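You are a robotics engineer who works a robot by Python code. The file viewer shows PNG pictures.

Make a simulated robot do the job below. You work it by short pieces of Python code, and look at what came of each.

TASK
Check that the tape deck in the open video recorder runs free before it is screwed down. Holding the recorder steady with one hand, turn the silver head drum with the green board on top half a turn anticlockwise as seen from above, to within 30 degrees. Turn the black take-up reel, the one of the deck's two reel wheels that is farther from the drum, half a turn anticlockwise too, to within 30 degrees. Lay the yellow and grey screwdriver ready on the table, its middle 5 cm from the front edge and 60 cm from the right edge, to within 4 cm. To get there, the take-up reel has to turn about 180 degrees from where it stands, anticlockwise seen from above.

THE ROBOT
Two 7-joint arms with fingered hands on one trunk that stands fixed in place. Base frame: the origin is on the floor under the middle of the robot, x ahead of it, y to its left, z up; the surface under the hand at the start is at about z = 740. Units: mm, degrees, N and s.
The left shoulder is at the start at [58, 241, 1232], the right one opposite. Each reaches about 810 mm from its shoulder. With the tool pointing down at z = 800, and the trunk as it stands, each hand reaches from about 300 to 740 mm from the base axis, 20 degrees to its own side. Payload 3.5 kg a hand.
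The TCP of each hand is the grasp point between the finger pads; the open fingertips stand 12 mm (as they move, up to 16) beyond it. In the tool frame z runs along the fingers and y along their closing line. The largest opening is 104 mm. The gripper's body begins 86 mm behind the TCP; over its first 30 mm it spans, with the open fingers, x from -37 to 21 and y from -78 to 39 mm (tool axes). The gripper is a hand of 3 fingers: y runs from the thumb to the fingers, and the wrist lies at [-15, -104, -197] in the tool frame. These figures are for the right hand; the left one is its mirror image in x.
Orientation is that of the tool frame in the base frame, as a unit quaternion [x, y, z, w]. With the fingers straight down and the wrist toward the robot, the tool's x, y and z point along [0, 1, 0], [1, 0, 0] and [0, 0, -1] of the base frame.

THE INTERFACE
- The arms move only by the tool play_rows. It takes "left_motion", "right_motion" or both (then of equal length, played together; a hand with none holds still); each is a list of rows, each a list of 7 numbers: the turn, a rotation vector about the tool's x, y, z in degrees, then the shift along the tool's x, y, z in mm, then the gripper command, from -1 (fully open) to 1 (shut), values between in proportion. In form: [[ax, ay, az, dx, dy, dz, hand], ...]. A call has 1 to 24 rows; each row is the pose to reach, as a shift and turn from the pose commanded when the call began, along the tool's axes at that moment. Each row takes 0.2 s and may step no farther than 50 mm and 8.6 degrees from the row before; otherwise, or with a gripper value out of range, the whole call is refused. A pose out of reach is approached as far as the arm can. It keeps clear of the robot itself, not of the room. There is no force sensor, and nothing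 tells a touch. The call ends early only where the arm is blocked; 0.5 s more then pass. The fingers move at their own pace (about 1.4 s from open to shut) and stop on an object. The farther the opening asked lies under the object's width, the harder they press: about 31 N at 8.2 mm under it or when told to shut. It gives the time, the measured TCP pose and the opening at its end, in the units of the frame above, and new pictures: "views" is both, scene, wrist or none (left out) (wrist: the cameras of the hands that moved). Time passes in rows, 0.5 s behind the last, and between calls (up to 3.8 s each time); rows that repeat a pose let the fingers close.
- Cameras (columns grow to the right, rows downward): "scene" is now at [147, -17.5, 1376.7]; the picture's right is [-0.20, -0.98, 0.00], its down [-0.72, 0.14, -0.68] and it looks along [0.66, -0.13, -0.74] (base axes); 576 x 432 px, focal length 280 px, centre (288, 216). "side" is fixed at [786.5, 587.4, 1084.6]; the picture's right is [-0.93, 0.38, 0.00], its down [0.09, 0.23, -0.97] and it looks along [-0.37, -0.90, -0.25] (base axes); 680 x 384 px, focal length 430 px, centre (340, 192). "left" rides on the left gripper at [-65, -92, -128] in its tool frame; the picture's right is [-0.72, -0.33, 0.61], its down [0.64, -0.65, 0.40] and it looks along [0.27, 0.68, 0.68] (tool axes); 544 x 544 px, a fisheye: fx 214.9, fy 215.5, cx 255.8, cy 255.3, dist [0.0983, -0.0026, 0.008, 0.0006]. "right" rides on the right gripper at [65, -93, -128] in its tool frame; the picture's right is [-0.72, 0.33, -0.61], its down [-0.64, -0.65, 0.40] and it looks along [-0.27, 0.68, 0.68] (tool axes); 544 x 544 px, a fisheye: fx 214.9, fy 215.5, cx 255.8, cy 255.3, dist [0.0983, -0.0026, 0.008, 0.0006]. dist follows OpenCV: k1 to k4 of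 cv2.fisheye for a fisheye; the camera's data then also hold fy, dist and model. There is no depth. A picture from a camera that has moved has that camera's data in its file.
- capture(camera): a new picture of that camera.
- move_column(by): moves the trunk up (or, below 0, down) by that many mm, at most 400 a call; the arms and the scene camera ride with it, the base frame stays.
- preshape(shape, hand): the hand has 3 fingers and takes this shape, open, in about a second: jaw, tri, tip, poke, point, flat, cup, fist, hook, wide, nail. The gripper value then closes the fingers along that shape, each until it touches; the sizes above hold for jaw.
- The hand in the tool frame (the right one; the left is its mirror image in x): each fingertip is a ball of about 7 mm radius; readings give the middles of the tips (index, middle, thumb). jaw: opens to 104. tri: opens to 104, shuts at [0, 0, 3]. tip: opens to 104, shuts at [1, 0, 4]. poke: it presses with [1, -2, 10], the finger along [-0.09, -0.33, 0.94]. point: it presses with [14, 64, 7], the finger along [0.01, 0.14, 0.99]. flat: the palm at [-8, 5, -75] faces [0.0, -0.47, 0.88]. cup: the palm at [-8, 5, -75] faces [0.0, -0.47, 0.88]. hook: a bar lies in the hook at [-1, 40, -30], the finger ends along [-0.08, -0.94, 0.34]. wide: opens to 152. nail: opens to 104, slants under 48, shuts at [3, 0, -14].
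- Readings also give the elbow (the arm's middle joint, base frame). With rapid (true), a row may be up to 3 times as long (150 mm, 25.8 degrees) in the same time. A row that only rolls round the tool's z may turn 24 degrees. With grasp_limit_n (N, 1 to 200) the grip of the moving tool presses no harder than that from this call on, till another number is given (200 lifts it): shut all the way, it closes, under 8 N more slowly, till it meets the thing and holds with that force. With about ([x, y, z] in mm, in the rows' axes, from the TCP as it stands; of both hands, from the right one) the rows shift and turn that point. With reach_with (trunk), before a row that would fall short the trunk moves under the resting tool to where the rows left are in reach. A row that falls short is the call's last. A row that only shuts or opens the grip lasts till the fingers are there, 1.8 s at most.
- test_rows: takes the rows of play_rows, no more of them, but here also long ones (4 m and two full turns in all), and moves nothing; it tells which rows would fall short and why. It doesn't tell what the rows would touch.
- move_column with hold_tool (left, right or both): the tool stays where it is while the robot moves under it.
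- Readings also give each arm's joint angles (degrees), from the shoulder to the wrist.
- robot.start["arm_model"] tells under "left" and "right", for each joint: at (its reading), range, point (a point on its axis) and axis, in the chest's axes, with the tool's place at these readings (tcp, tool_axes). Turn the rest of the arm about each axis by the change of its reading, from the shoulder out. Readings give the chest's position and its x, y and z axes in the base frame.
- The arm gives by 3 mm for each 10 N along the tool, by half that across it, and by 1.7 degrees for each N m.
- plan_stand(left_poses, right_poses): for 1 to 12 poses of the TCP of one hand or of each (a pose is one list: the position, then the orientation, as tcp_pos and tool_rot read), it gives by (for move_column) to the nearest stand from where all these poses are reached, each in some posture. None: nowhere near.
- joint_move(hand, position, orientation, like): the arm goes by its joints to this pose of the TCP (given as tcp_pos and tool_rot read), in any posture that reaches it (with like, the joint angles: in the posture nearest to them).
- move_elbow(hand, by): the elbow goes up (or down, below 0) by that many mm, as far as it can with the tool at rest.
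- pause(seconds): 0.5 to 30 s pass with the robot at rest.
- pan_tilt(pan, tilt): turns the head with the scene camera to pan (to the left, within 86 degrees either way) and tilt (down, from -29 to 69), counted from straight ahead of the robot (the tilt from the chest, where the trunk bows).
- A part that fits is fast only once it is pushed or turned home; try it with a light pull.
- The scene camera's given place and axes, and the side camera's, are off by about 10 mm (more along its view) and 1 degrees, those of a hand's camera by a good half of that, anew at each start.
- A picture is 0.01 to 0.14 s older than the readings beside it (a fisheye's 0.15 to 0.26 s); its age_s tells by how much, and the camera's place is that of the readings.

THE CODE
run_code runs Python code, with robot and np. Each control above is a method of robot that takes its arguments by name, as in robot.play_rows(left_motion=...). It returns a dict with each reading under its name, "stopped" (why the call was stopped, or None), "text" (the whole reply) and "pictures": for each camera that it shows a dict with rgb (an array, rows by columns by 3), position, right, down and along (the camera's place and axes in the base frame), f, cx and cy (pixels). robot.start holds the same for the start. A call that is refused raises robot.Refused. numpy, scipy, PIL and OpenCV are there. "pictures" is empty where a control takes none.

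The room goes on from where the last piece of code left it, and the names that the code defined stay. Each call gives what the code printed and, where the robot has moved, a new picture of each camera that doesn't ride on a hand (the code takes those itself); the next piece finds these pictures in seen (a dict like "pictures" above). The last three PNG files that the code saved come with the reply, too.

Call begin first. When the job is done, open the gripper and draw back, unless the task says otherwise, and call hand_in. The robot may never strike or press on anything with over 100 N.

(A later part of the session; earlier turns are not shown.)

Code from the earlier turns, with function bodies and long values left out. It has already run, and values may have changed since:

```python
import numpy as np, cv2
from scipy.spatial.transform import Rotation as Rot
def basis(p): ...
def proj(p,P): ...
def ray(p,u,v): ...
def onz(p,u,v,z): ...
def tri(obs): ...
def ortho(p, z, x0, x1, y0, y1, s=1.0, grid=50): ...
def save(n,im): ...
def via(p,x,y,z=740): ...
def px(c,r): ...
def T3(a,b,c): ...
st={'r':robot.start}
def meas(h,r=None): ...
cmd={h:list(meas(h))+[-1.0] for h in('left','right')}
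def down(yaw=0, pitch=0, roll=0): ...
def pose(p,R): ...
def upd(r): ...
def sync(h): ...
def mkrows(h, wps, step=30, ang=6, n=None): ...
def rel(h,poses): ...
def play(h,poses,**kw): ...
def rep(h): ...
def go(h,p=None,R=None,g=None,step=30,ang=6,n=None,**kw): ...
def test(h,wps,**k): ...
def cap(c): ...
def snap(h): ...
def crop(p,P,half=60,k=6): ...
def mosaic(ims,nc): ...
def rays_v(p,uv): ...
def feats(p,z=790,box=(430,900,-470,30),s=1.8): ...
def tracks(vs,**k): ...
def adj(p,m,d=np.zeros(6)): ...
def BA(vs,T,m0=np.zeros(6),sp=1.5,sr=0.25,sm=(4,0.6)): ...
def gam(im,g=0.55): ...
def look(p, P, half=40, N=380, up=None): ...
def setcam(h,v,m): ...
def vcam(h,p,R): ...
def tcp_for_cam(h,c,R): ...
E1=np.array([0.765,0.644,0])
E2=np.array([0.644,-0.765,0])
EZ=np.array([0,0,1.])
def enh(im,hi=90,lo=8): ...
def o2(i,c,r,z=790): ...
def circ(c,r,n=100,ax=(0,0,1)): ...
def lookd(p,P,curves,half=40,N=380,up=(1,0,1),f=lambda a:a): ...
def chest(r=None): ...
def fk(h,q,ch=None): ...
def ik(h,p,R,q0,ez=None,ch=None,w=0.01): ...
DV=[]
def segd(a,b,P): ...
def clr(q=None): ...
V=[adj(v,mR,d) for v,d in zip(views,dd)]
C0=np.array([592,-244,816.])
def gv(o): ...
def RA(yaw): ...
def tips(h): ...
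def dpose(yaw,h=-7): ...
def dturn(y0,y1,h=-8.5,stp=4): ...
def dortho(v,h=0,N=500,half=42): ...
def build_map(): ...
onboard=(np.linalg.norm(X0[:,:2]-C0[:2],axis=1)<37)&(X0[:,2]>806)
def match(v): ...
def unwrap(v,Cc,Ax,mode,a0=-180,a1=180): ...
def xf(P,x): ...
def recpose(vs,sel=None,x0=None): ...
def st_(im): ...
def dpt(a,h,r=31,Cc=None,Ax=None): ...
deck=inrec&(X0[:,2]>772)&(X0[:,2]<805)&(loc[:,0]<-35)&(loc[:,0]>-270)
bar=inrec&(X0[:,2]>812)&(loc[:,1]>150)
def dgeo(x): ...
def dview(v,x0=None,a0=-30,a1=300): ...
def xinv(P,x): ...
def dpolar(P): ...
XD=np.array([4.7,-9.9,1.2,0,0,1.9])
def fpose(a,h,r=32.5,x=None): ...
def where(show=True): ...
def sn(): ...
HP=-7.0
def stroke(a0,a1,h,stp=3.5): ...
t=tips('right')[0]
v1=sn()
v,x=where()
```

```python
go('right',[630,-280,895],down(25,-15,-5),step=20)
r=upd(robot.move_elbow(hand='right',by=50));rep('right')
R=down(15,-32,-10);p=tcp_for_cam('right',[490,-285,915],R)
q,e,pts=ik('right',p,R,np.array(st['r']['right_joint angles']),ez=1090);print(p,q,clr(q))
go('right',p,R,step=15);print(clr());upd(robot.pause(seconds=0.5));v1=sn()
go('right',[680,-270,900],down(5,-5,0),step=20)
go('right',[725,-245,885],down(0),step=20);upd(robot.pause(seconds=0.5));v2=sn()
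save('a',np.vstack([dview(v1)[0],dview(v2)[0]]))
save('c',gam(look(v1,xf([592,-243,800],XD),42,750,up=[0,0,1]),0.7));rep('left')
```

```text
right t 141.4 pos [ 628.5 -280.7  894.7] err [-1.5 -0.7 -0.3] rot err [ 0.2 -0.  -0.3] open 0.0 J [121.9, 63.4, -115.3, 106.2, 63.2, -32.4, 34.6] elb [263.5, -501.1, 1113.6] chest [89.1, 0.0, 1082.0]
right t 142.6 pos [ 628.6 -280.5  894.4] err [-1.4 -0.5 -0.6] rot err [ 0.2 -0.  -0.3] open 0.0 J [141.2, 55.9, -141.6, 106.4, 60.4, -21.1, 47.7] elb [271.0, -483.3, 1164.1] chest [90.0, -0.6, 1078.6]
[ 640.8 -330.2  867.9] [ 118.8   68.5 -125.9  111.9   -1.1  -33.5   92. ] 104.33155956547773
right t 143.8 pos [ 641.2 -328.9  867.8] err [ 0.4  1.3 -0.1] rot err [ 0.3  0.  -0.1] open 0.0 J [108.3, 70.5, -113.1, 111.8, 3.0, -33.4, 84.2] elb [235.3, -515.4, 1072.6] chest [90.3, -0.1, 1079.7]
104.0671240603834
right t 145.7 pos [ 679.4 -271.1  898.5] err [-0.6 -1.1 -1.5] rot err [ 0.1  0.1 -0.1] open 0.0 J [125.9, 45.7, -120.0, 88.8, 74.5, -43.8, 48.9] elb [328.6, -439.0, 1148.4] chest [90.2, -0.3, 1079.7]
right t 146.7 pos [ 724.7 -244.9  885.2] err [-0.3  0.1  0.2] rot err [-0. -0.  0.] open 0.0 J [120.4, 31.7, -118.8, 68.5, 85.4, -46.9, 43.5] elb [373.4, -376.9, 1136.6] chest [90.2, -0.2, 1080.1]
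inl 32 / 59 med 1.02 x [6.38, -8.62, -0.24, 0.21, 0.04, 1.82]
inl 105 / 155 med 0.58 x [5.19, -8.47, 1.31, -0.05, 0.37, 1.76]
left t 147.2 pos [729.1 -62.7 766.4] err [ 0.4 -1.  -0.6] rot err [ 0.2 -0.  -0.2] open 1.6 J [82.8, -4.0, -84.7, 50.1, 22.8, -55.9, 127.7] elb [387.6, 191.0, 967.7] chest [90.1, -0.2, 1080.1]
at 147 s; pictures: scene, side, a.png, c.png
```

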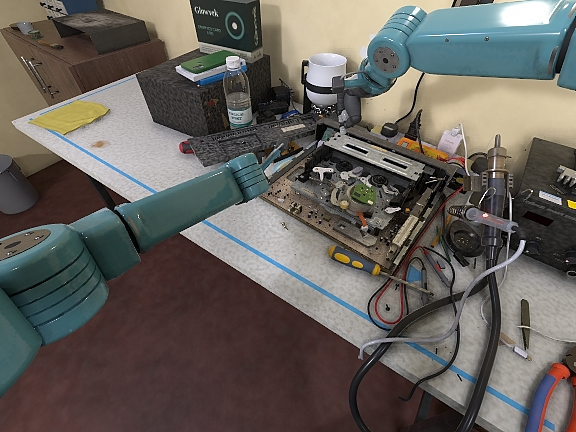

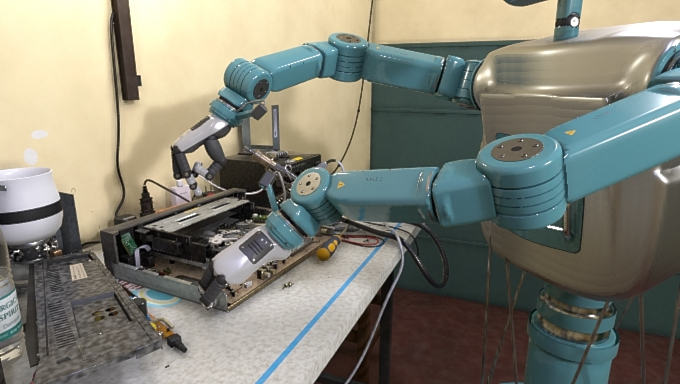

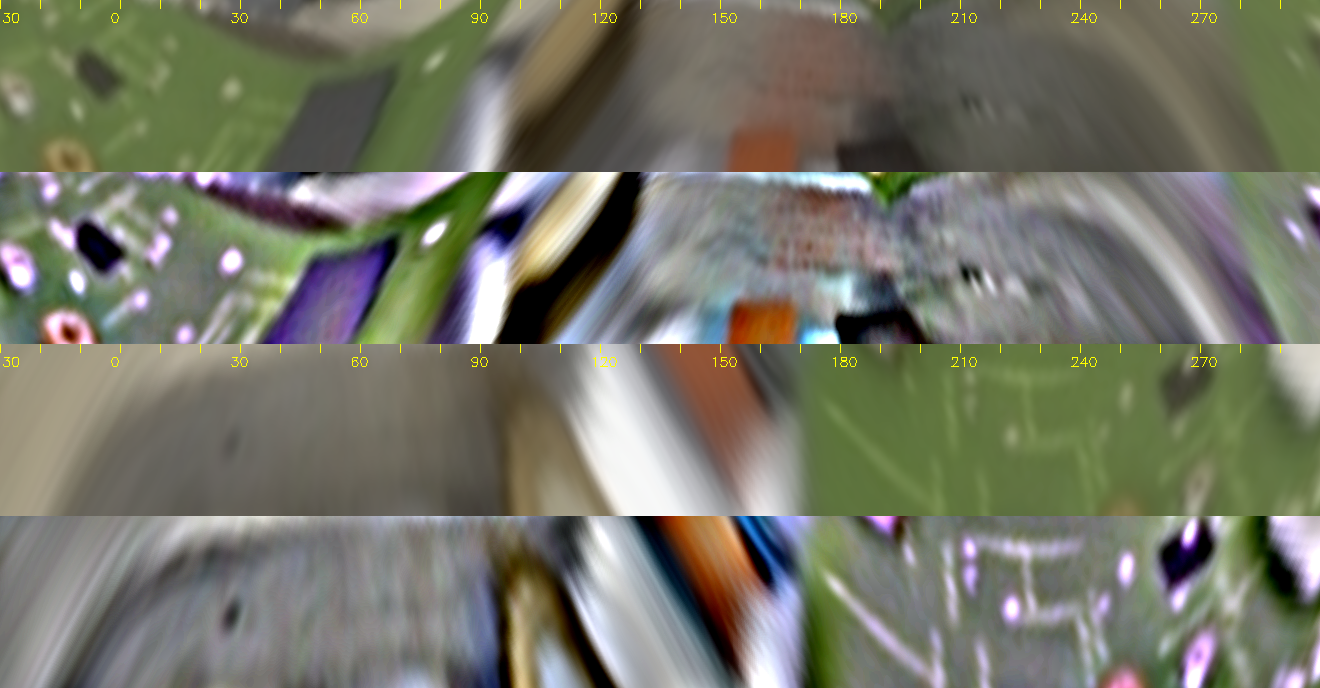

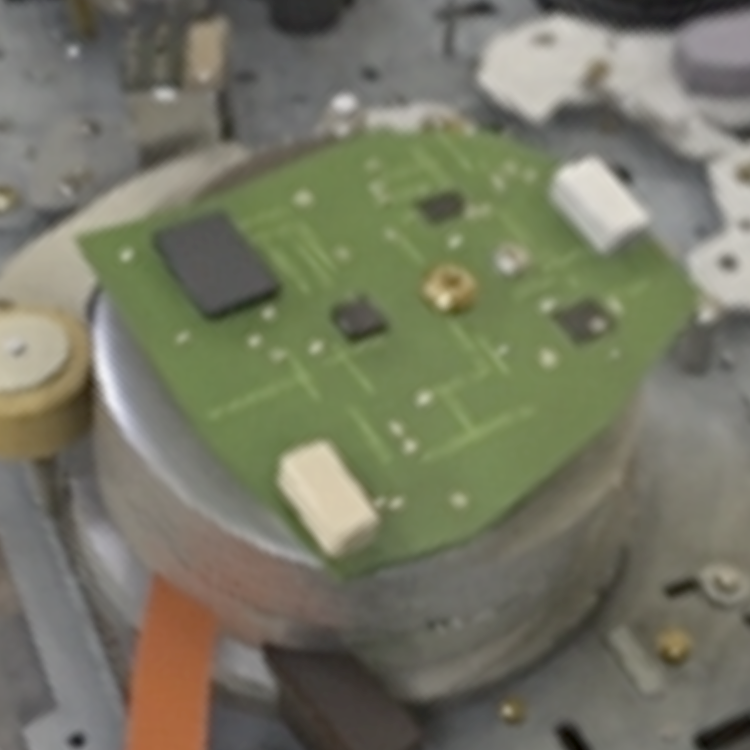

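```python
XD=np.array([5.1,-9.4,0.3,0,0.15,1.85])
def o2(i,c,r,z=790): return via(V[8+i],743-(r-375)/7.5,-232-(c-375*i)/7.5,z)
RC=np.array([728.3,-260.2,0])
def runwrap(v,x,prof,a0=0,a1=360,da=0.25,rc=None):
    rc=RC if rc is None else rc
    t=np.radians(np.arange(a0,a1,da));prof=np.array(prof,float)
    P=rc+prof[:,0,None,None]*np.stack([np.cos(t),np.sin(t),0*t],-1)[None]+prof[:,1,None,None]*EZ
    uv=proj(v,xf(P.reshape(-1,3),x).reshape(P.shape)).astype(np.float32);return cv2.remap(v['rgb'],uv[...,0],uv[...,1],cv2.INTER_CUBIC)
def ticks(im,a0=0,a1=360,k=4):
    im=np.ascontiguousarray(im)
    for a in range(a0,a1,10):
        c=int((a-a0)*k);cv2.line(im,(c,0),(c,6),(255,255,0),1)
        if a%30==0:cv2.putText(im,str(a),(c-10,20),0,0.45,(255,255,0),1)
    return im
Z6=np.zeros(6)
pt=[(r,776.5) for r in np.arange(16,23,0.07)];ph=[(r,782) for r in np.arange(2,10,0.06)]
save('a',np.vstack([ticks(enh(runwrap(V[i],Z6,pt),120)) for i in(8,9,10,11)]+[ticks(enh(runwrap(V[i],Z6,ph),70)) for i in(8,9,10,11)]))
cv=[(circ([*RC[:2],776.5],19.5,40),(255,0,0)),(circ([*RC[:2],782],12.65,40),(0,255,0)),(circ([*RC[:2],782],7,20),(0,255,255))]
save('b',mosaic([lookd(V[i],[*RC[:2],782],cv,23,600,f=lambda a:enh(a,75)) for i in(8,9,10,11)],2))
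```

```text
at 147 s; pictures: a.png, b.png
```

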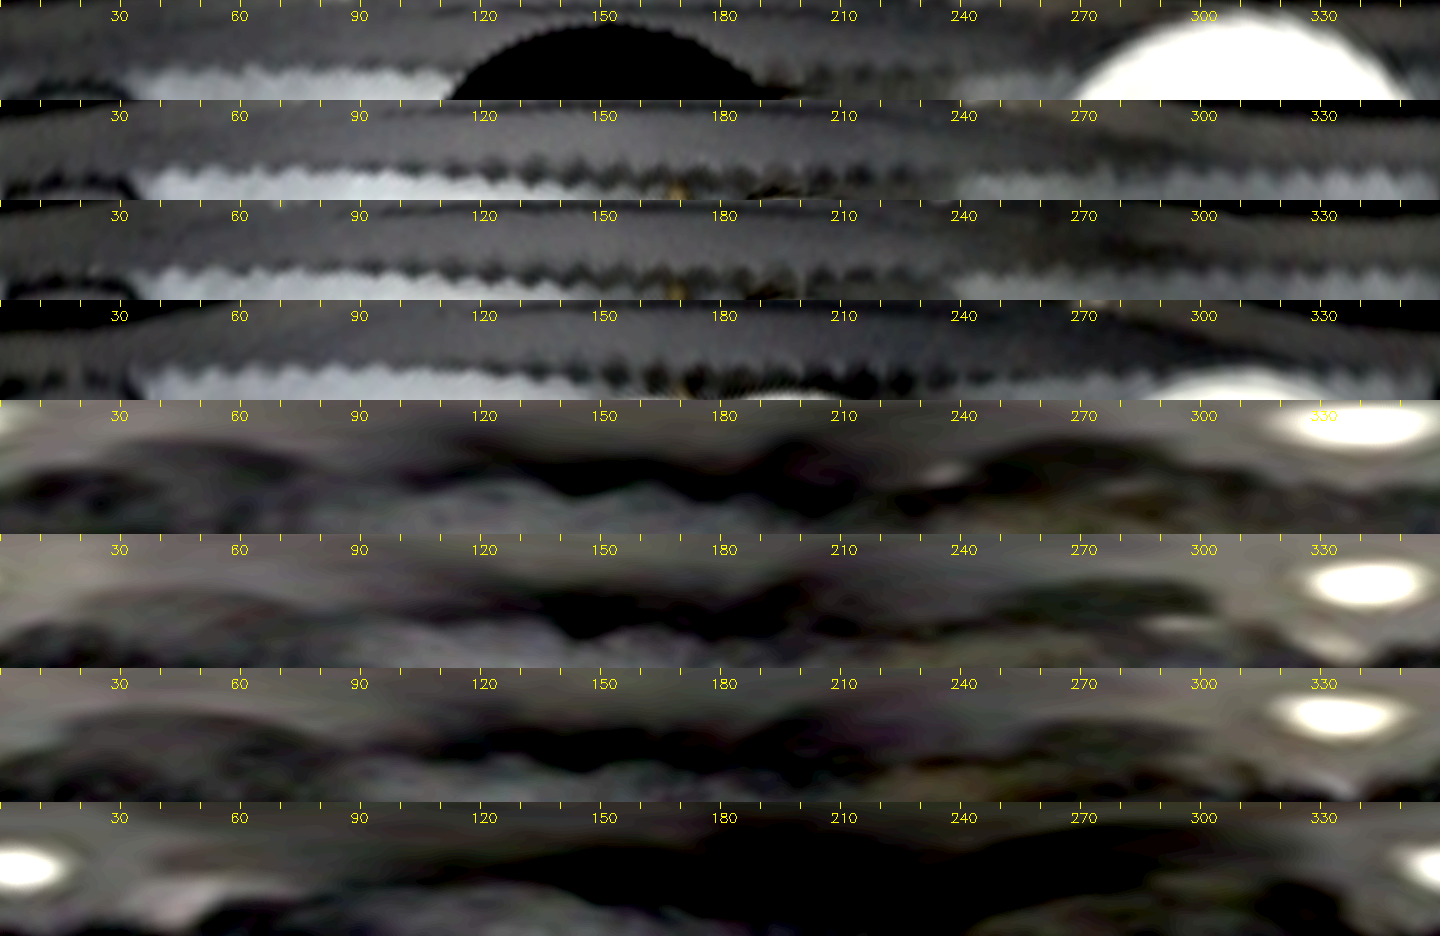

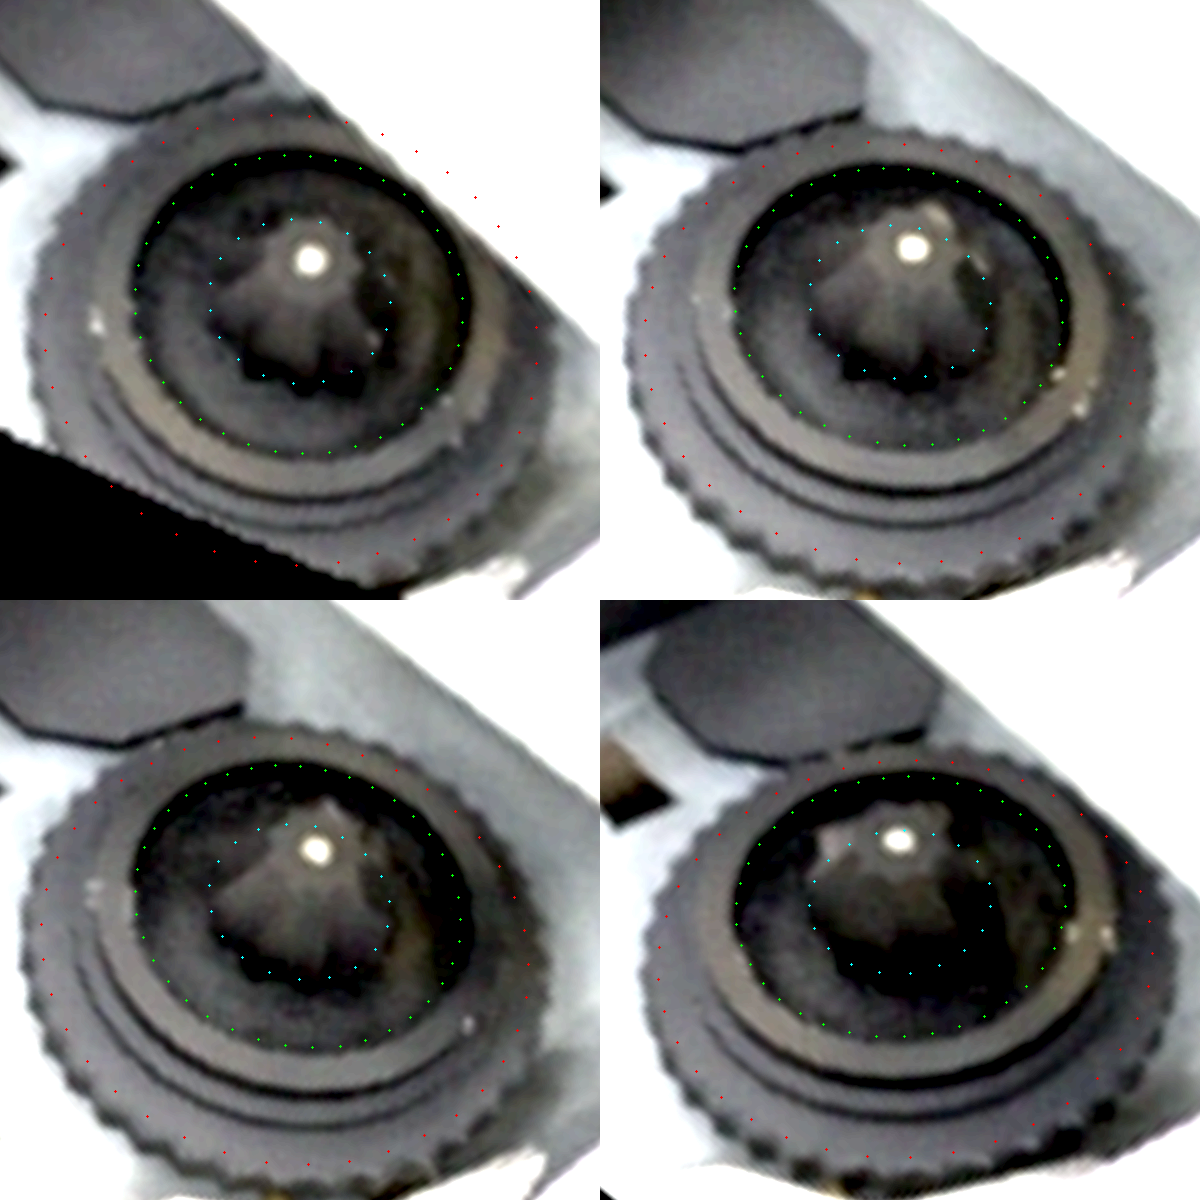

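```python
def tsig(v,x,a0,a1,z=776.5,r0=20.3,r1=21.3,rc=None):
    im=runwrap(v,x,[(r,z) for r in np.arange(r0,r1,0.1)],a0,a1,0.25,rc).astype(float).mean((0,2))
    from scipy.ndimage import gaussian_filter1d as gf
    b=gf(im,30);return np.radians(np.arange(a0,a1,0.25)),(im-b)/(b+5)
for i in(9,10,11):
    t,s=tsig(V[i],Z6,38,235);A=[(s*np.exp(-1j*n*t)).mean() for n in range(30,42)]
    print(i,[round(abs(a)*100,1) for a in A])
vl=cap('left');vl=dict(vl);vl['tcp'],vl['R']=meas('left')
xl=recpose([vl],deck,XD)
save('a',lookd(vl,xf([*RC[:2],782],xl),[],28,700,f=lambda a:enh(a,110),up=(0,0,1)))
save('b',ticks(enh(runwrap(vl,xl,pt),140)))
```

```text
9 [np.float64(1.1), np.float64(1.0), np.float64(3.5), np.float64(2.6), np.float64(5.4), np.float64(6.3), np.float64(3.6), np.float64(3.5), np.float64(1.1), np.float64(1.9), np.float64(1.1), np.float64(1.1)]
10 [np.float64(1.3), np.float64(0.6), np.float64(3.3), np.float64(2.7), np.float64(5.3), np.float64(6.2), np.float64(3.0), np.float64(2.6), np.float64(0.5), np.float64(1.6), np.float64(1.2), np.float64(1.4)]
11 [np.float64(0.9), np.float64(1.8), np.float64(2.7), np.float64(1.9), np.float64(6.3), np.float64(5.8), np.float64(3.7), np.float64(5.8), np.float64(2.5), np.float64(1.6), np.float64(0.7), np.float64(1.2)]
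inl 2 / 33 med 30.15 x [13.78, -22.27, -37.56, 16.44, -4.21, 7.45]
at 147 s; pictures: a.png, b.png
```

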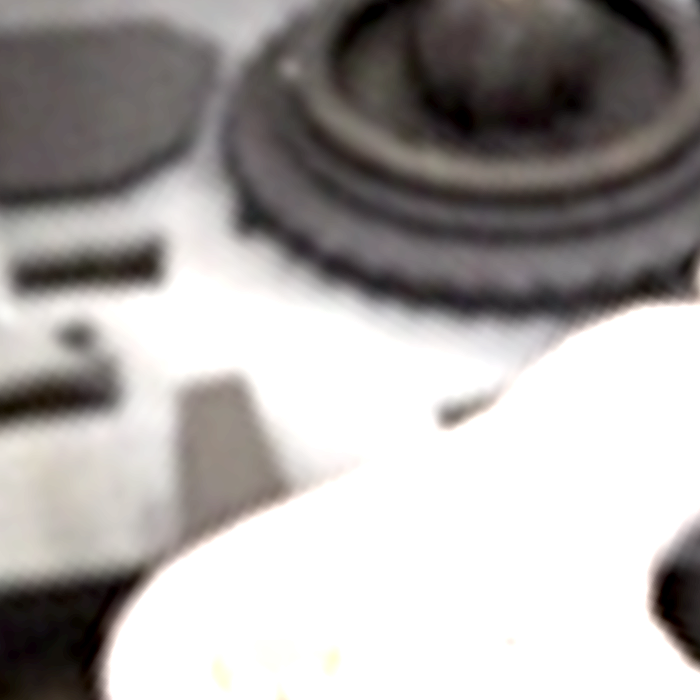

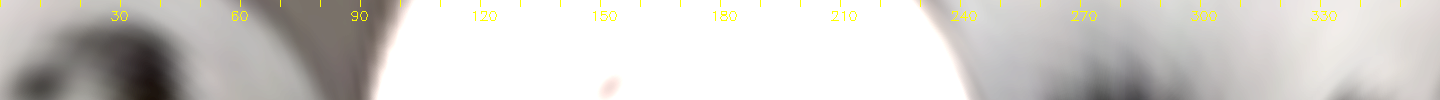

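```python
go('right',[700,-290,930],down(-15),step=20);upd(robot.pause(seconds=0.5))
sd=cap('side');sc=cap('scene');p,R=meas('right');print(st['r']['right_fingertips'])
def toolplane(v,p,R,ax=(1,2),off=(0,0,0),N=720,lim=((-90,90),(-150,30))):
    a=np.linspace(*lim[0],N);b=np.linspace(*lim[1],N);A,B=np.meshgrid(a,b);Q=np.zeros((N,N,3))+off;Q[...,ax[0]]=A;Q[...,ax[1]]=B
    uv=proj(v,p+Q@R.as_matrix().T).astype(np.float32);im=np.ascontiguousarray(gam(cv2.remap(v['rgb'],uv[...,0],uv[...,1],cv2.INTER_CUBIC),0.7))
    k=N/(lim[0][1]-lim[0][0])
    for g in range(-200,200,20):
        c=int((g-lim[0][0])*k);cv2.line(im,(c,0),(c,N),(0,255,255),1);cv2.putText(im,str(g),(c+2,12),0,0.4,(255,0,0),1)
        c=int((g-lim[1][0])*k);cv2.line(im,(0,c),(N,c),(0,255,255),1);cv2.putText(im,str(g),(2,c-2),0,0.4,(255,0,0),1)
    return im
save('a',toolplane(sd,p,R))
```

```text
right t 148.5 pos [ 699.4 -288.8  930.1] err [-0.6  1.2  0.1] rot err [-0.1 -0.2 -0.1] open 0.0 J [128.6, 37.2, -120.9, 77.3, 80.0, -57.4, 60.3] elb [347.7, -401.8, 1166.0] chest [90.1, -0.2, 1080.1]
[[1.9, 0.2, 3.8], [-8.8, -4.4, -47.2], [5.8, -3.0, -41.1]]
at 149 s; pictures: scene, side, a.png
```

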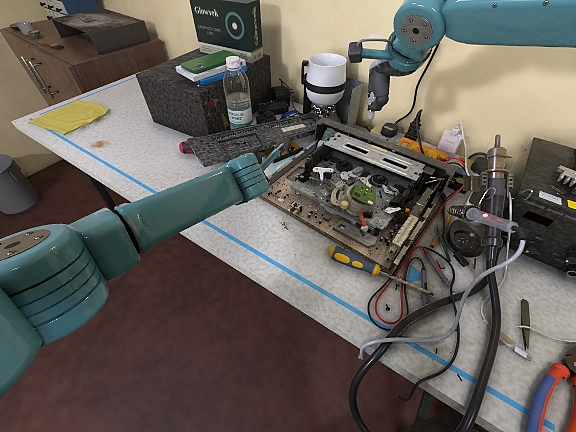

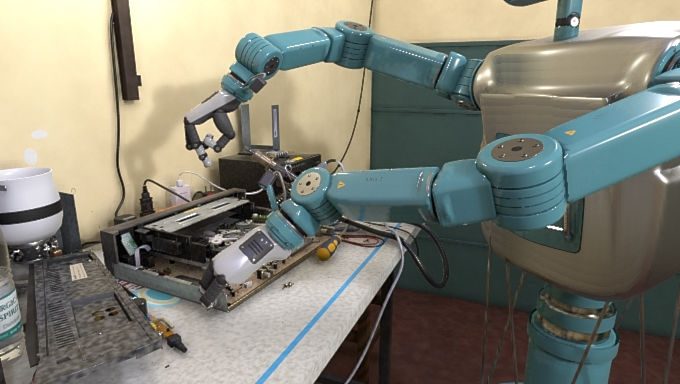

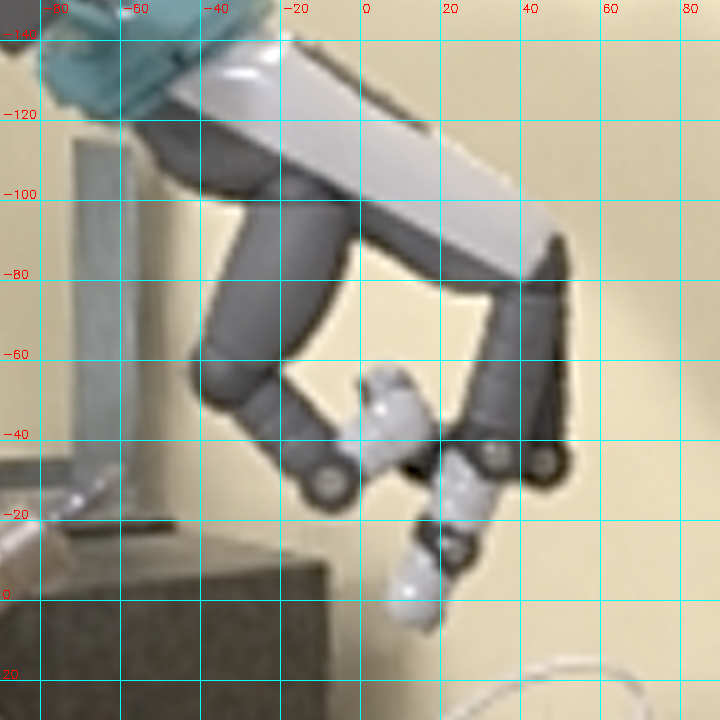

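```python
BALL=np.array([2.0,0,3.3])
ch_=[((2,0,3.5,7),(3,9,-11,8)),((3,9,-11,8),(5,20,-33,9.5)),((5,20,-33,9.5),(7,30,-77,11)),((-10,33,-32,9),(-10,6,-31,8.5)),((-10,33,-32,9),(-10,30,-77,11)),((3,-21,-26,10),(0,-44,-54,13)),((3,-21,-26,10),(6,-3,-42,10)),((0,-44,-54,13),(0,-27,-97,18)),((62,-89,-124,24),(10,-60,-140,15)),((-5,-60,-135,40),(-15,-104,-197,55))]
SP=np.vstack([np.linspace(a,b,6) for a,b in ch_])
def boxd(P,lo,hi): # P in (E1,E2,z) rel. reel axis
    return np.linalg.norm(np.maximum(np.maximum(np.array(lo)-P,P-np.array(hi)),0),axis=1)
def rl(P): return np.c_[(P-RC)@E1,(P-RC)@E2,P[:,2]]
print('lever',rl(np.array([[710,-170,801],[695,-213,801],[665,-178,801.]])),'frame',rl(np.array([[772,-220,819],[765,-196,808],[727,-170,808.]])),'drum',rl(C0[None]))
def rpose(a,z,yaw,pit,rol,r=15.3,x=None,rigid=1.0):
    x=XD if x is None else x
    R=Rot.from_rotvec(np.radians(x[3:]))*down(yaw+rigid*(a-130),pit,rol)
    return xf(RC+[r*np.cos(np.radians(a)),r*np.sin(np.radians(a)),z],x)-R.apply(BALL),R
pl,Rl=meas('left');LS=np.array([[*(pl+Rl.apply(c)),rr] for c,rr in(([-65,-92,-128],24),([-30,-75,-135],20),([5,-60,-135],40),([15,-104,-197],55))])
def clear(p,R):
    W=p+R.apply(SP[:,:3]);P=rl(xinv(W,XD));rr=SP[:,3]
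    d={'bar':boxd(P,(-200,-3,808),(70,80,822)),'lever':boxd(P,(2,-112,770),(50,-55,803)),'frame':boxd(P,(50,-75,770),(75,80,812)),'drum':boxd(P,(-130,-135,770),(-60,-65,823))}
    d={k:(v-rr).min() for k,v in d.items()};d['deck']=(P[3:,2]-rr[3:]-786).min()+3
    d['left']=(np.linalg.norm(W[:,None]-LS[None,:,:3],axis=2)-rr[:,None]-LS[None,:,3]).min()-20
    return d
for D in(20,30,45):
    res=[]
    for yaw in range(-20,90,10):
        for pit in range(-40,31,10):
            for rol in range(-45,1,5):
                ds=[clear(*rpose(a,788,yaw,pit,rol)) for a in(130-D,130,130+D)]
                res.append((min(min(d.values()) for d in ds),yaw,pit,rol,{k:round(min(d[k] for d in ds)) for k in ds[0]}))
    res.sort(key=lambda t:-t[0]);print(D)
    for t in res[:6]:print('  ',round(t[0],1),t[1:])
```

```text
lever [[  44.1  -80.8  801. ]
 [   4.9  -57.6  801. ]
 [   4.5 -103.6  801. ]] frame [[ 59.3  -2.6 819. ]
 [ 69.4 -25.5 808. ]
 [ 57.1 -69.8 808. ]] drum [[ -93.8 -100.2  816. ]]
20
   4.0 (50, 0, -35, {'bar': 5, 'lever': 7, 'frame': 7, 'drum': 11, 'deck': 4, 'left': 43})
   3.0 (40, -10, -30, {'bar': 3, 'lever': 11, 'frame': 16, 'drum': 5, 'deck': 5, 'left': 47})
   2.6 (50, 0, -30, {'bar': 3, 'lever': 10, 'frame': 8, 'drum': 21, 'deck': 4, 'left': 53})
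   2.4 (30, -20, -20, {'bar': 2, 'lever': 12, 'frame': 24, 'drum': 4, 'deck': 7, 'left': 50})
   1.8 (20, -20, -20, {'bar': 2, 'lever': 8, 'frame': 23, 'drum': 3, 'deck': 7, 'left': 28})
   1.3 (40, -10, -25, {'bar': 1, 'lever': 14, 'frame': 17, 'drum': 14, 'deck': 6, 'left': 55})
30
   0.5 (20, -20, -20, {'bar': 1, 'lever': 2, 'frame': 20, 'drum': 3, 'deck': 7, 'left': 9})
   -1.4 (50, 0, -40, {'bar': -1, 'lever': 6, 'frame': 4, 'drum': 0, 'deck': 4, 'left': 10})
   -1.7 (20, -20, -15, {'bar': -2, 'lever': 5, 'frame': 23, 'drum': 6, 'deck': 7, 'left': 10})
   -1.9 (30, -10, -30, {'bar': -2, 'lever': 4, 'frame': 10, 'drum': 7, 'deck': 5, 'left': 0})
   -2.0 (30, -10, -25, {'bar': -2, 'lever': 7, 'frame': 13, 'drum': 11, 'deck': 6, 'left': 10})
   -2.6 (30, -10, -20, {'bar': -3, 'lever': 10, 'frame': 15, 'drum': 15, 'deck': 6, 'left': 11})
45
   -8.9 (0, -10, 0, {'bar': -9, 'lever': 9, 'frame': 28, 'drum': 15, 'deck': 7, 'left': -2})
   -9.0 (40, 10, -20, {'bar': -9, 'lever': 12, 'frame': 2, 'drum': 36, 'deck': 4, 'left': -6})
   -9.0 (50, 10, -35, {'bar': -9, 'lever': 6, 'frame': -4, 'drum': 25, 'deck': 3, 'left': -7})
   -9.0 (50, 10, -30, {'bar': -9, 'lever': 8, 'frame': -2, 'drum': 30, 'deck': 3, 'left': -7})
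   -9.0 (50, 10, -20, {'bar': -9, 'lever': 11, 'frame': 1, 'drum': 39, 'deck': 4, 'left': 2})
   -9.0 (60, 20, -35, {'bar': -9, 'lever': -1, 'frame': -9, 'drum': 17, 'deck': 2, 'left': -2})
at 149 s; pictures: none, as the robot has not moved
```

```python
for D,rg in((30,0),(40,0),(50,0),(30,0.5)):
    res=[]
    for yaw in range(-20,90,10):
        for pit in range(-40,31,5):
            for rol in range(-45,1,5):
                ds=[clear(*rpose(a,788,yaw,pit,rol,rigid=rg)) for a in(130-D,130,130+D)]
                res.append((min(min(v for k,v in d.items() if k!='deck') for d in ds) if ds[0]['deck']>2 else -9,yaw,pit,rol,{k:round(min(d[k] for d in ds)) for k in ds[0]}))
    res.sort(key=lambda t:-t[0]);print(D,rg)
    for t in res[:6]:print('  ',round(t[0],1),t[1:])
```

```text
30 0
   9.0 (50, -5, -30, {'bar': 9, 'lever': 14, 'frame': 12, 'drum': 13, 'deck': 5, 'left': 86})
   8.6 (40, -5, -30, {'bar': 9, 'lever': 16, 'frame': 11, 'drum': 13, 'deck': 5, 'left': 76})
   7.8 (50, 0, -30, {'bar': 10, 'lever': 12, 'frame': 8, 'drum': 21, 'deck': 4, 'left': 84})
   7.7 (60, 0, -30, {'bar': 8, 'lever': 11, 'frame': 10, 'drum': 21, 'deck': 4, 'left': 84})
   7.6 (50, 0, -35, {'bar': 12, 'lever': 9, 'frame': 8, 'drum': 11, 'deck': 4, 'left': 78})
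   7.5 (60, 0, -35, {'bar': 10, 'lever': 8, 'frame': 10, 'drum': 11, 'deck': 4, 'left': 82})
40 0
   7.5 (60, 0, -35, {'bar': 8, 'lever': 8, 'frame': 8, 'drum': 11, 'deck': 4, 'left': 82})
   7.5 (50, -5, -30, {'bar': 7, 'lever': 14, 'frame': 11, 'drum': 13, 'deck': 5, 'left': 86})
   7.1 (40, -5, -30, {'bar': 7, 'lever': 16, 'frame': 10, 'drum': 13, 'deck': 5, 'left': 75})
   6.4 (50, 0, -30, {'bar': 8, 'lever': 12, 'frame': 6, 'drum': 21, 'deck': 4, 'left': 83})
   6.1 (60, 0, -30, {'bar': 6, 'lever': 11, 'frame': 8, 'drum': 21, 'deck': 4, 'left': 84})
   6.1 (50, 0, -35, {'bar': 11, 'lever': 9, 'frame': 6, 'drum': 11, 'deck': 4, 'left': 77})
50 0
   6.2 (60, 0, -35, {'bar': 6, 'lever': 8, 'frame': 7, 'drum': 11, 'deck': 4, 'left': 82})
   5.6 (50, -5, -30, {'bar': 6, 'lever': 14, 'frame': 9, 'drum': 13, 'deck': 5, 'left': 86})
   5.4 (50, 0, -30, {'bar': 6, 'lever': 12, 'frame': 5, 'drum': 21, 'deck': 4, 'left': 83})
   5.2 (40, -5, -30, {'bar': 5, 'lever': 16, 'frame': 9, 'drum': 13, 'deck': 5, 'left': 75})
   5.0 (50, 0, -35, {'bar': 9, 'lever': 9, 'frame': 5, 'drum': 11, 'deck': 4, 'left': 77})
   4.6 (40, 0, -30, {'bar': 5, 'lever': 15, 'frame': 5, 'drum': 19, 'deck': 4, 'left': 68})
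30 0.5
   5.6 (50, 0, -35, {'bar': 7, 'lever': 8, 'frame': 6, 'drum': 11, 'deck': 4, 'left': 51})
   4.6 (50, 0, -30, {'bar': 5, 'lever': 11, 'frame': 6, 'drum': 21, 'deck': 4, 'left': 60})
   4.1 (40, -15, -25, {'bar': 4, 'lever': 15, 'frame': 19, 'drum': 5, 'deck': 6, 'left': 72})
   4.0 (40, -10, -30, {'bar': 4, 'lever': 13, 'frame': 14, 'drum': 5, 'deck': 5, 'left': 56})
   3.0 (50, -5, -30, {'bar': 3, 'lever': 13, 'frame': 11, 'drum': 13, 'deck': 5, 'left': 68})
   2.8 (40, -5, -35, {'bar': 4, 'lever': 10, 'frame': 9, 'drum': 3, 'deck': 4, 'left': 39})
at 149 s; pictures: none, as the robot has not moved
```

```python
RVP=[]
for yaw,pit,rol,c in [(0,-35,-15,[662,-240,892]),(0,-28,-15,[682,-238,925])]:
    R=down(yaw,pit,rol);c=xf(c,XD);p=tcp_for_cam('right',c,R);RVP.append((p,R));print(p,proj(vcam('right',p,R),xf([*RC[:2],782],XD)))
def rview(i):
    r=go('right',*RVP[i],step=15);upd(robot.pause(seconds=0.5));v=sn();v['x']=recpose([v],deck|bar,XD);return v
def rshow(v,N=480): return lookd(v,xf([*RC[:2],782],v['x']),[],23,N,f=lambda a:enh(a,75))
go('right',RVP[1][0]+[0,0,25],RVP[1][1],step=20)
ref1=rview(1);ref0=rview(0)
save('a',mosaic([rshow(ref0,600),rshow(ref1,600),lookd(V[9],[*RC[:2],782],[],23,600,f=lambda a:enh(a,75))],3))
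```

```text
[ 799.  -339.1  858.3] [ 64.6 354.2]
[ 813.9 -336.5  875.4] [ 46.7 378.1]
right t 150.8 pos [ 815.2 -336.6  900.1] err [ 1.3 -0.1 -0.3] rot err [-0.1  0.2  0.3] open 0.0 J [114.2, 32.3, -122.4, 61.5, 35.2, -33.9, 75.0] elb [377.1, -381.4, 1102.2] chest [90.1, -0.2, 1080.1]
right t 151.6 pos [ 811.4 -336.9  875.3] err [-2.5 -0.4 -0.1] rot err [-0.1  0.1  0.1] open 0.0 J [110.7, 32.3, -120.9, 60.9, 30.4, -33.9, 78.4] elb [378.5, -383.1, 1090.5] chest [90.1, -0.2, 1080.1]
inl 29 / 72 med 5.57 x [4.59, -8.99, -0.12, -0.2, -0.11, 1.76]
right t 152.9 pos [ 799.2 -338.8  859.5] err [0.2 0.3 1.2] rot err [ 0.2  0.3 -0.1] open 0.0 J [104.9, 37.6, -115.5, 69.0, 8.4, -39.7, 93.8] elb [365.2, -400.8, 1061.1] chest [90.1, -0.3, 1080.1]
inl 35 / 81 med 1.75 x [5.6, -7.9, 1.76, -0.23, 0.18, 1.62]
at 153 s; pictures: scene, side, a.png
```

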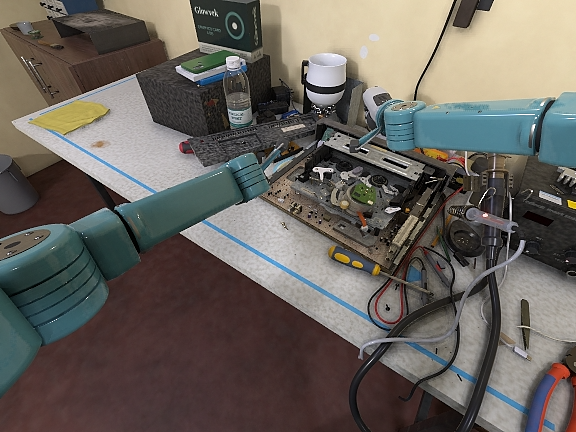

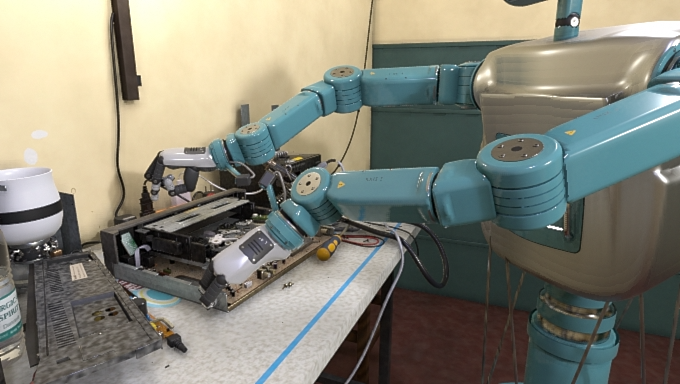

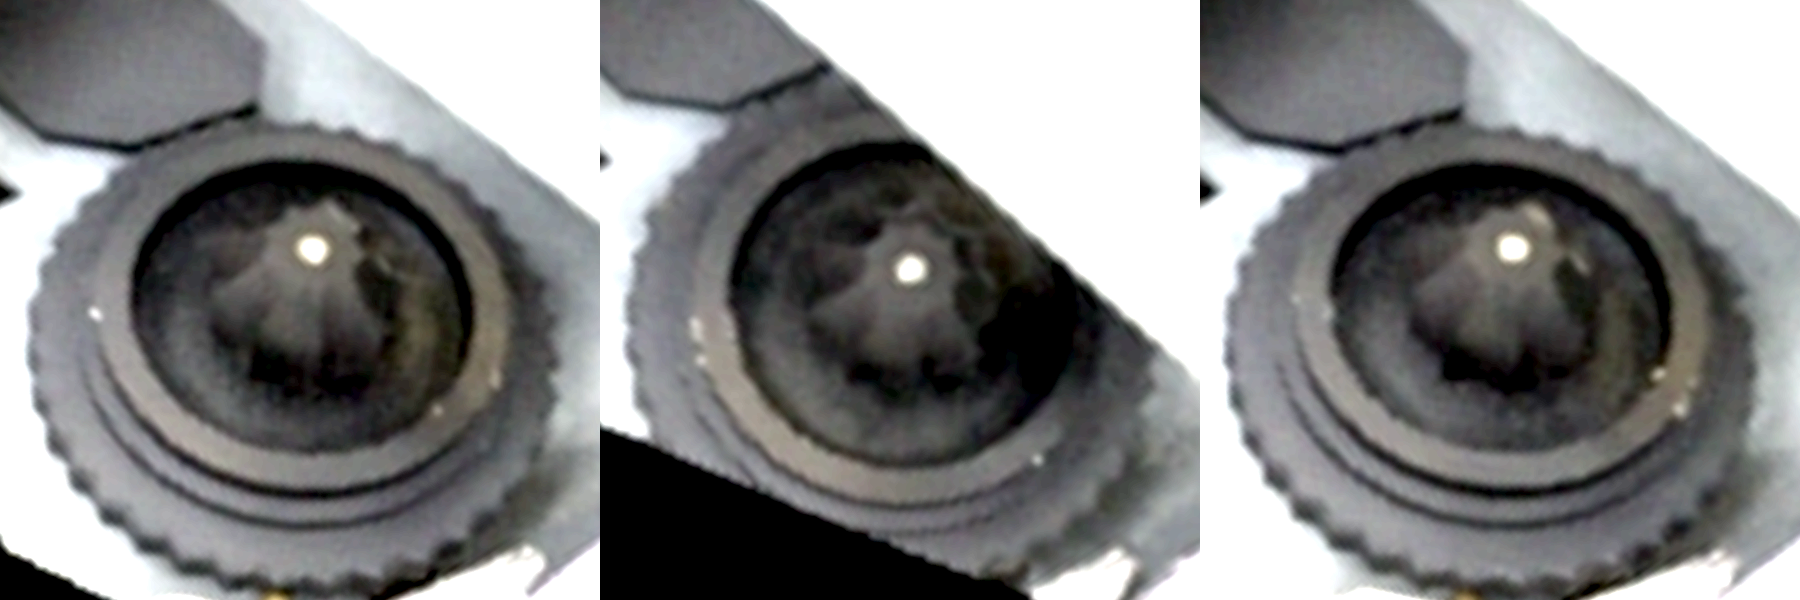

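```python
def rp(a,z,r=15.3,back=0):
    p,R=rpose(a,z,50,-5,-30,r=r,rigid=0);return p-back*R.apply([0,0,1]),R
for b in(80,50,30,15,0): print(b,{k:round(v) for k,v in clear(*rp(92,792,back=b)).items()})
q,e,pts=ik('right',*rp(130,788),np.array(st['r']['right_joint angles']),ez=1080);print(q,e,pts[3],pts[5],clr(q))
go('right',RVP[0][0]+[-40,20,55],RVP[0][1],step=20)
test('right',[(*rp(92,792,back=100),None),(*rp(92,792),None),(*rp(130,788),None),(*rp(170,788),None)])
go('right',*rp(92,792,back=100),step=20);print(clr())
go('right',*rp(92,792,back=30),step=15);print(clr())
def rwhere():
    v=sn();x=recpose([v],deck|bar|onboard,XD);v['x']=x;p,R=meas('right')
    out=[]
    for b in(p+R.apply(BALL),cmd['right'][0]+cmd['right'][1].apply(BALL)):
        q=xinv(b,x)-RC;out.append(np.array([np.hypot(*q[:2]),np.degrees(np.arctan2(q[1],q[0]))%360,q[2]]))
    print('ball(r,a,z)',out[0],'cmd',out[1],'tip',st['r']['right_fingertips'][0]);return v
v=rwhere()
def rsave(v,n='a'):
    vl=cap('left');t=meas('right')[0]+meas('right')[1].apply(BALL);cvs=[(xf(circ([*RC[:2],782],15.3,40),v['x']),(0,255,0)),(circ(t,7,24,t-v['position']),(255,0,0))]
    save(n,mosaic([lookd(v,xf([*RC[:2],795],v['x']),cvs,50,750,up=(0,0,1),f=lambda a:gam(a,0.6)),lookd(vl,xf([*RC[:2],795],XD),[],50,750,up=(0,0,1),f=lambda a:gam(a,0.6))],2))
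rsave(v)
```

```text
80 {'bar': 54, 'lever': 51, 'frame': 65, 'drum': 59, 'deck': 78, 'left': 45}
50 {'bar': 28, 'lever': 30, 'frame': 46, 'drum': 42, 'deck': 52, 'left': 55}
30 {'bar': 16, 'lever': 24, 'frame': 35, 'drum': 34, 'deck': 35, 'left': 66}
15 {'bar': 9, 'lever': 22, 'frame': 27, 'drum': 29, 'deck': 22, 'left': 75}
0 {'bar': 9, 'lever': 19, 'frame': 14, 'drum': 17, 'deck': 9, 'left': 86}
[ 109.4   39.3 -121.7   77.    63.7  -17.     4.6] 0.03024356673516832 [ 358.9 -412.6 1081.2] [ 582.7 -295.3  960.8] 151.42059561026556
right t 154.7 pos [ 758.2 -320.   914.6] err [-0.8 -0.9  1.3] rot err [0.1 0.2 0.1] open 0.0 J [114.7, 44.1, -117.4, 87.5, 14.4, -49.8, 89.1] elb [343.6, -429.4, 1100.6] chest [89.9, 0.9, 1080.5]
every row is in reach
right fingertips at the last pose, as now bent (base frame): [[718.0, -263.0, 788.0], [701.0, -260.0, 837.0], [695.0, -252.0, 824.0]]
right t 157.1 pos [ 688.3 -227.   882.4] err [-0.6 -1.7  0.2] rot err [-0.  -0.2 -0.1] open 0.0 J [124.9, 42.8, -124.9, 93.6, 62.8, -27.2, 13.3] elb [336.7, -427.1, 1140.9] chest [89.9, 0.9, 1080.4]
214.64901807997185
right t 158.5 pos [ 719.6 -243.3  821.1] err [ 0.1 -0.5 -0.6] rot err [ 0.  -0.  -0.1] open 0.0 J [113.6, 39.4, -122.5, 80.5, 64.5, -20.0, 6.2] elb [354.4, -412.2, 1102.3] chest [89.0, -0.1, 1081.1]
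174.36745556349942
inl 43 / 102 med 2.06 x [8.68, -11.01, -2.43, 0.18, 0.23, 1.77]
ball(r,a,z) [ 29.8 124.6 820.1] cmd [ 30.3 124.2 820.7] tip [1.9, 0.2, 3.8]
at 159 s; pictures: scene, side, a.png
```

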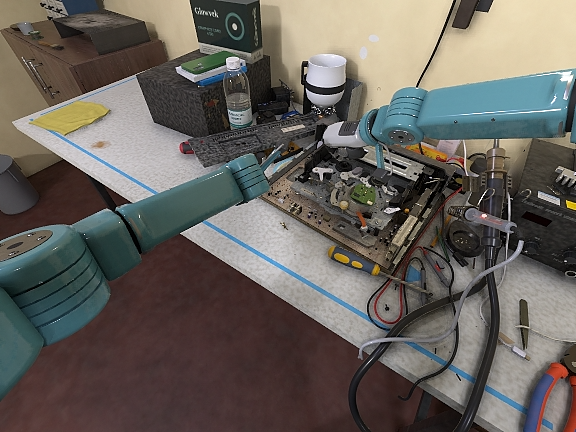

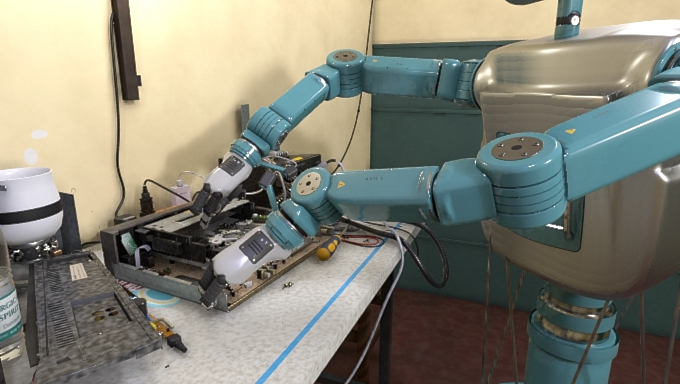

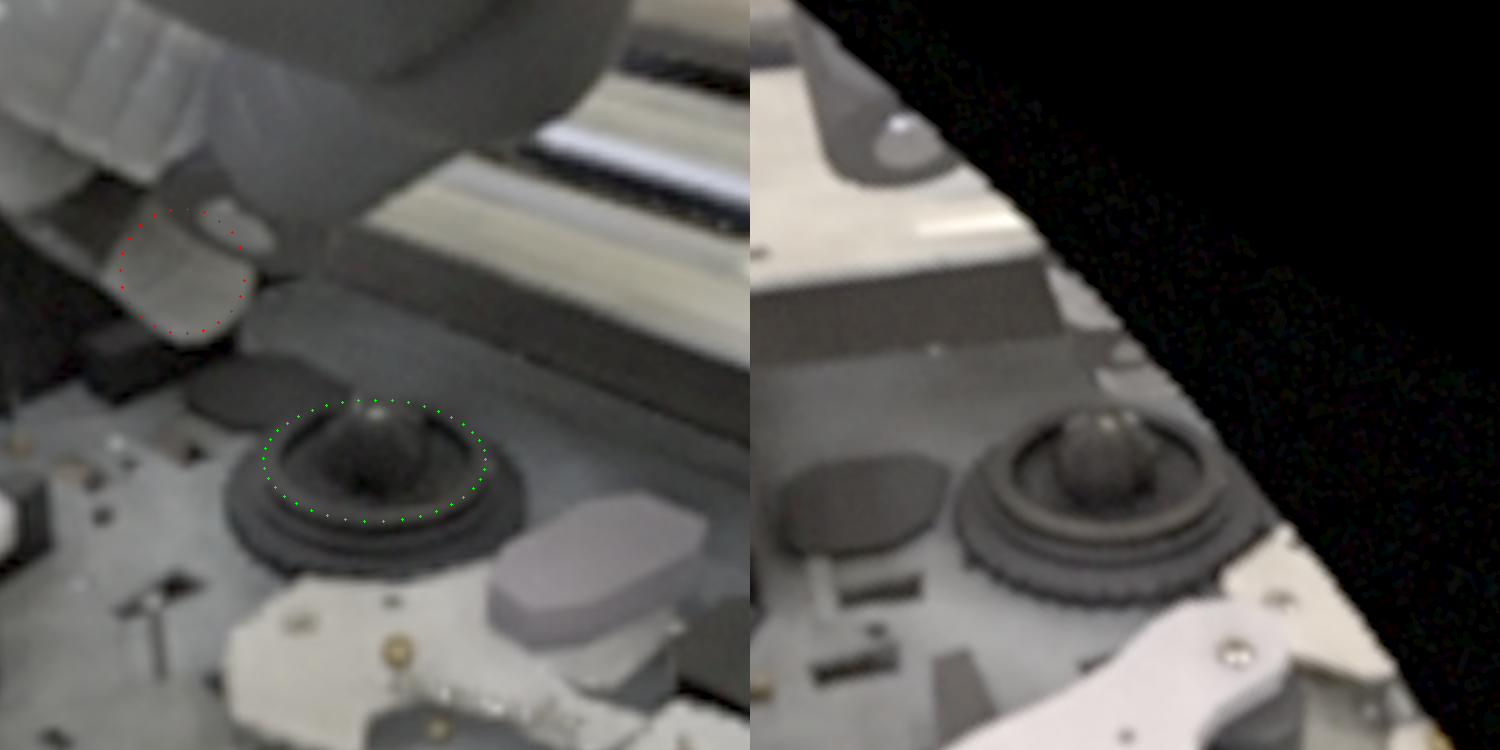

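```python
go('right',*rp(92,794,back=10),step=8)
go('right',*rp(92,794),step=4)
v=rwhere();rsave(v)
VL=cap('left')
```

```text
right t 159.6 pos [ 727.7 -248.8  806.1] err [-0.6 -1.1 -0.3] rot err [ 0.  -0.  -0.1] open 0.0 J [111.4, 37.9, -123.2, 76.6, 66.6, -17.4, 3.9] elb [363.3, -405.4, 1092.7] chest [89.0, -0.0, 1081.1]
right t 160.6 pos [ 732.5 -249.9  797.4] err [-0.1  0.3 -0.4] rot err [ 0.  -0.  -0.1] open 0.0 J [110.4, 37.2, -122.6, 74.5, 68.8, -16.8, 1.1] elb [366.3, -404.1, 1086.2] chest [90.1, 0.5, 1079.2]
inl 29 / 70 med 1.95 x [6.49, -9.81, -0.21, 0.09, 0.24, 1.78]
ball(r,a,z) [ 16.3  97.  794.3] cmd [ 16.   96.8 794.7] tip [1.9, 0.2, 3.8]
at 161 s; pictures: scene, side, a.png
```

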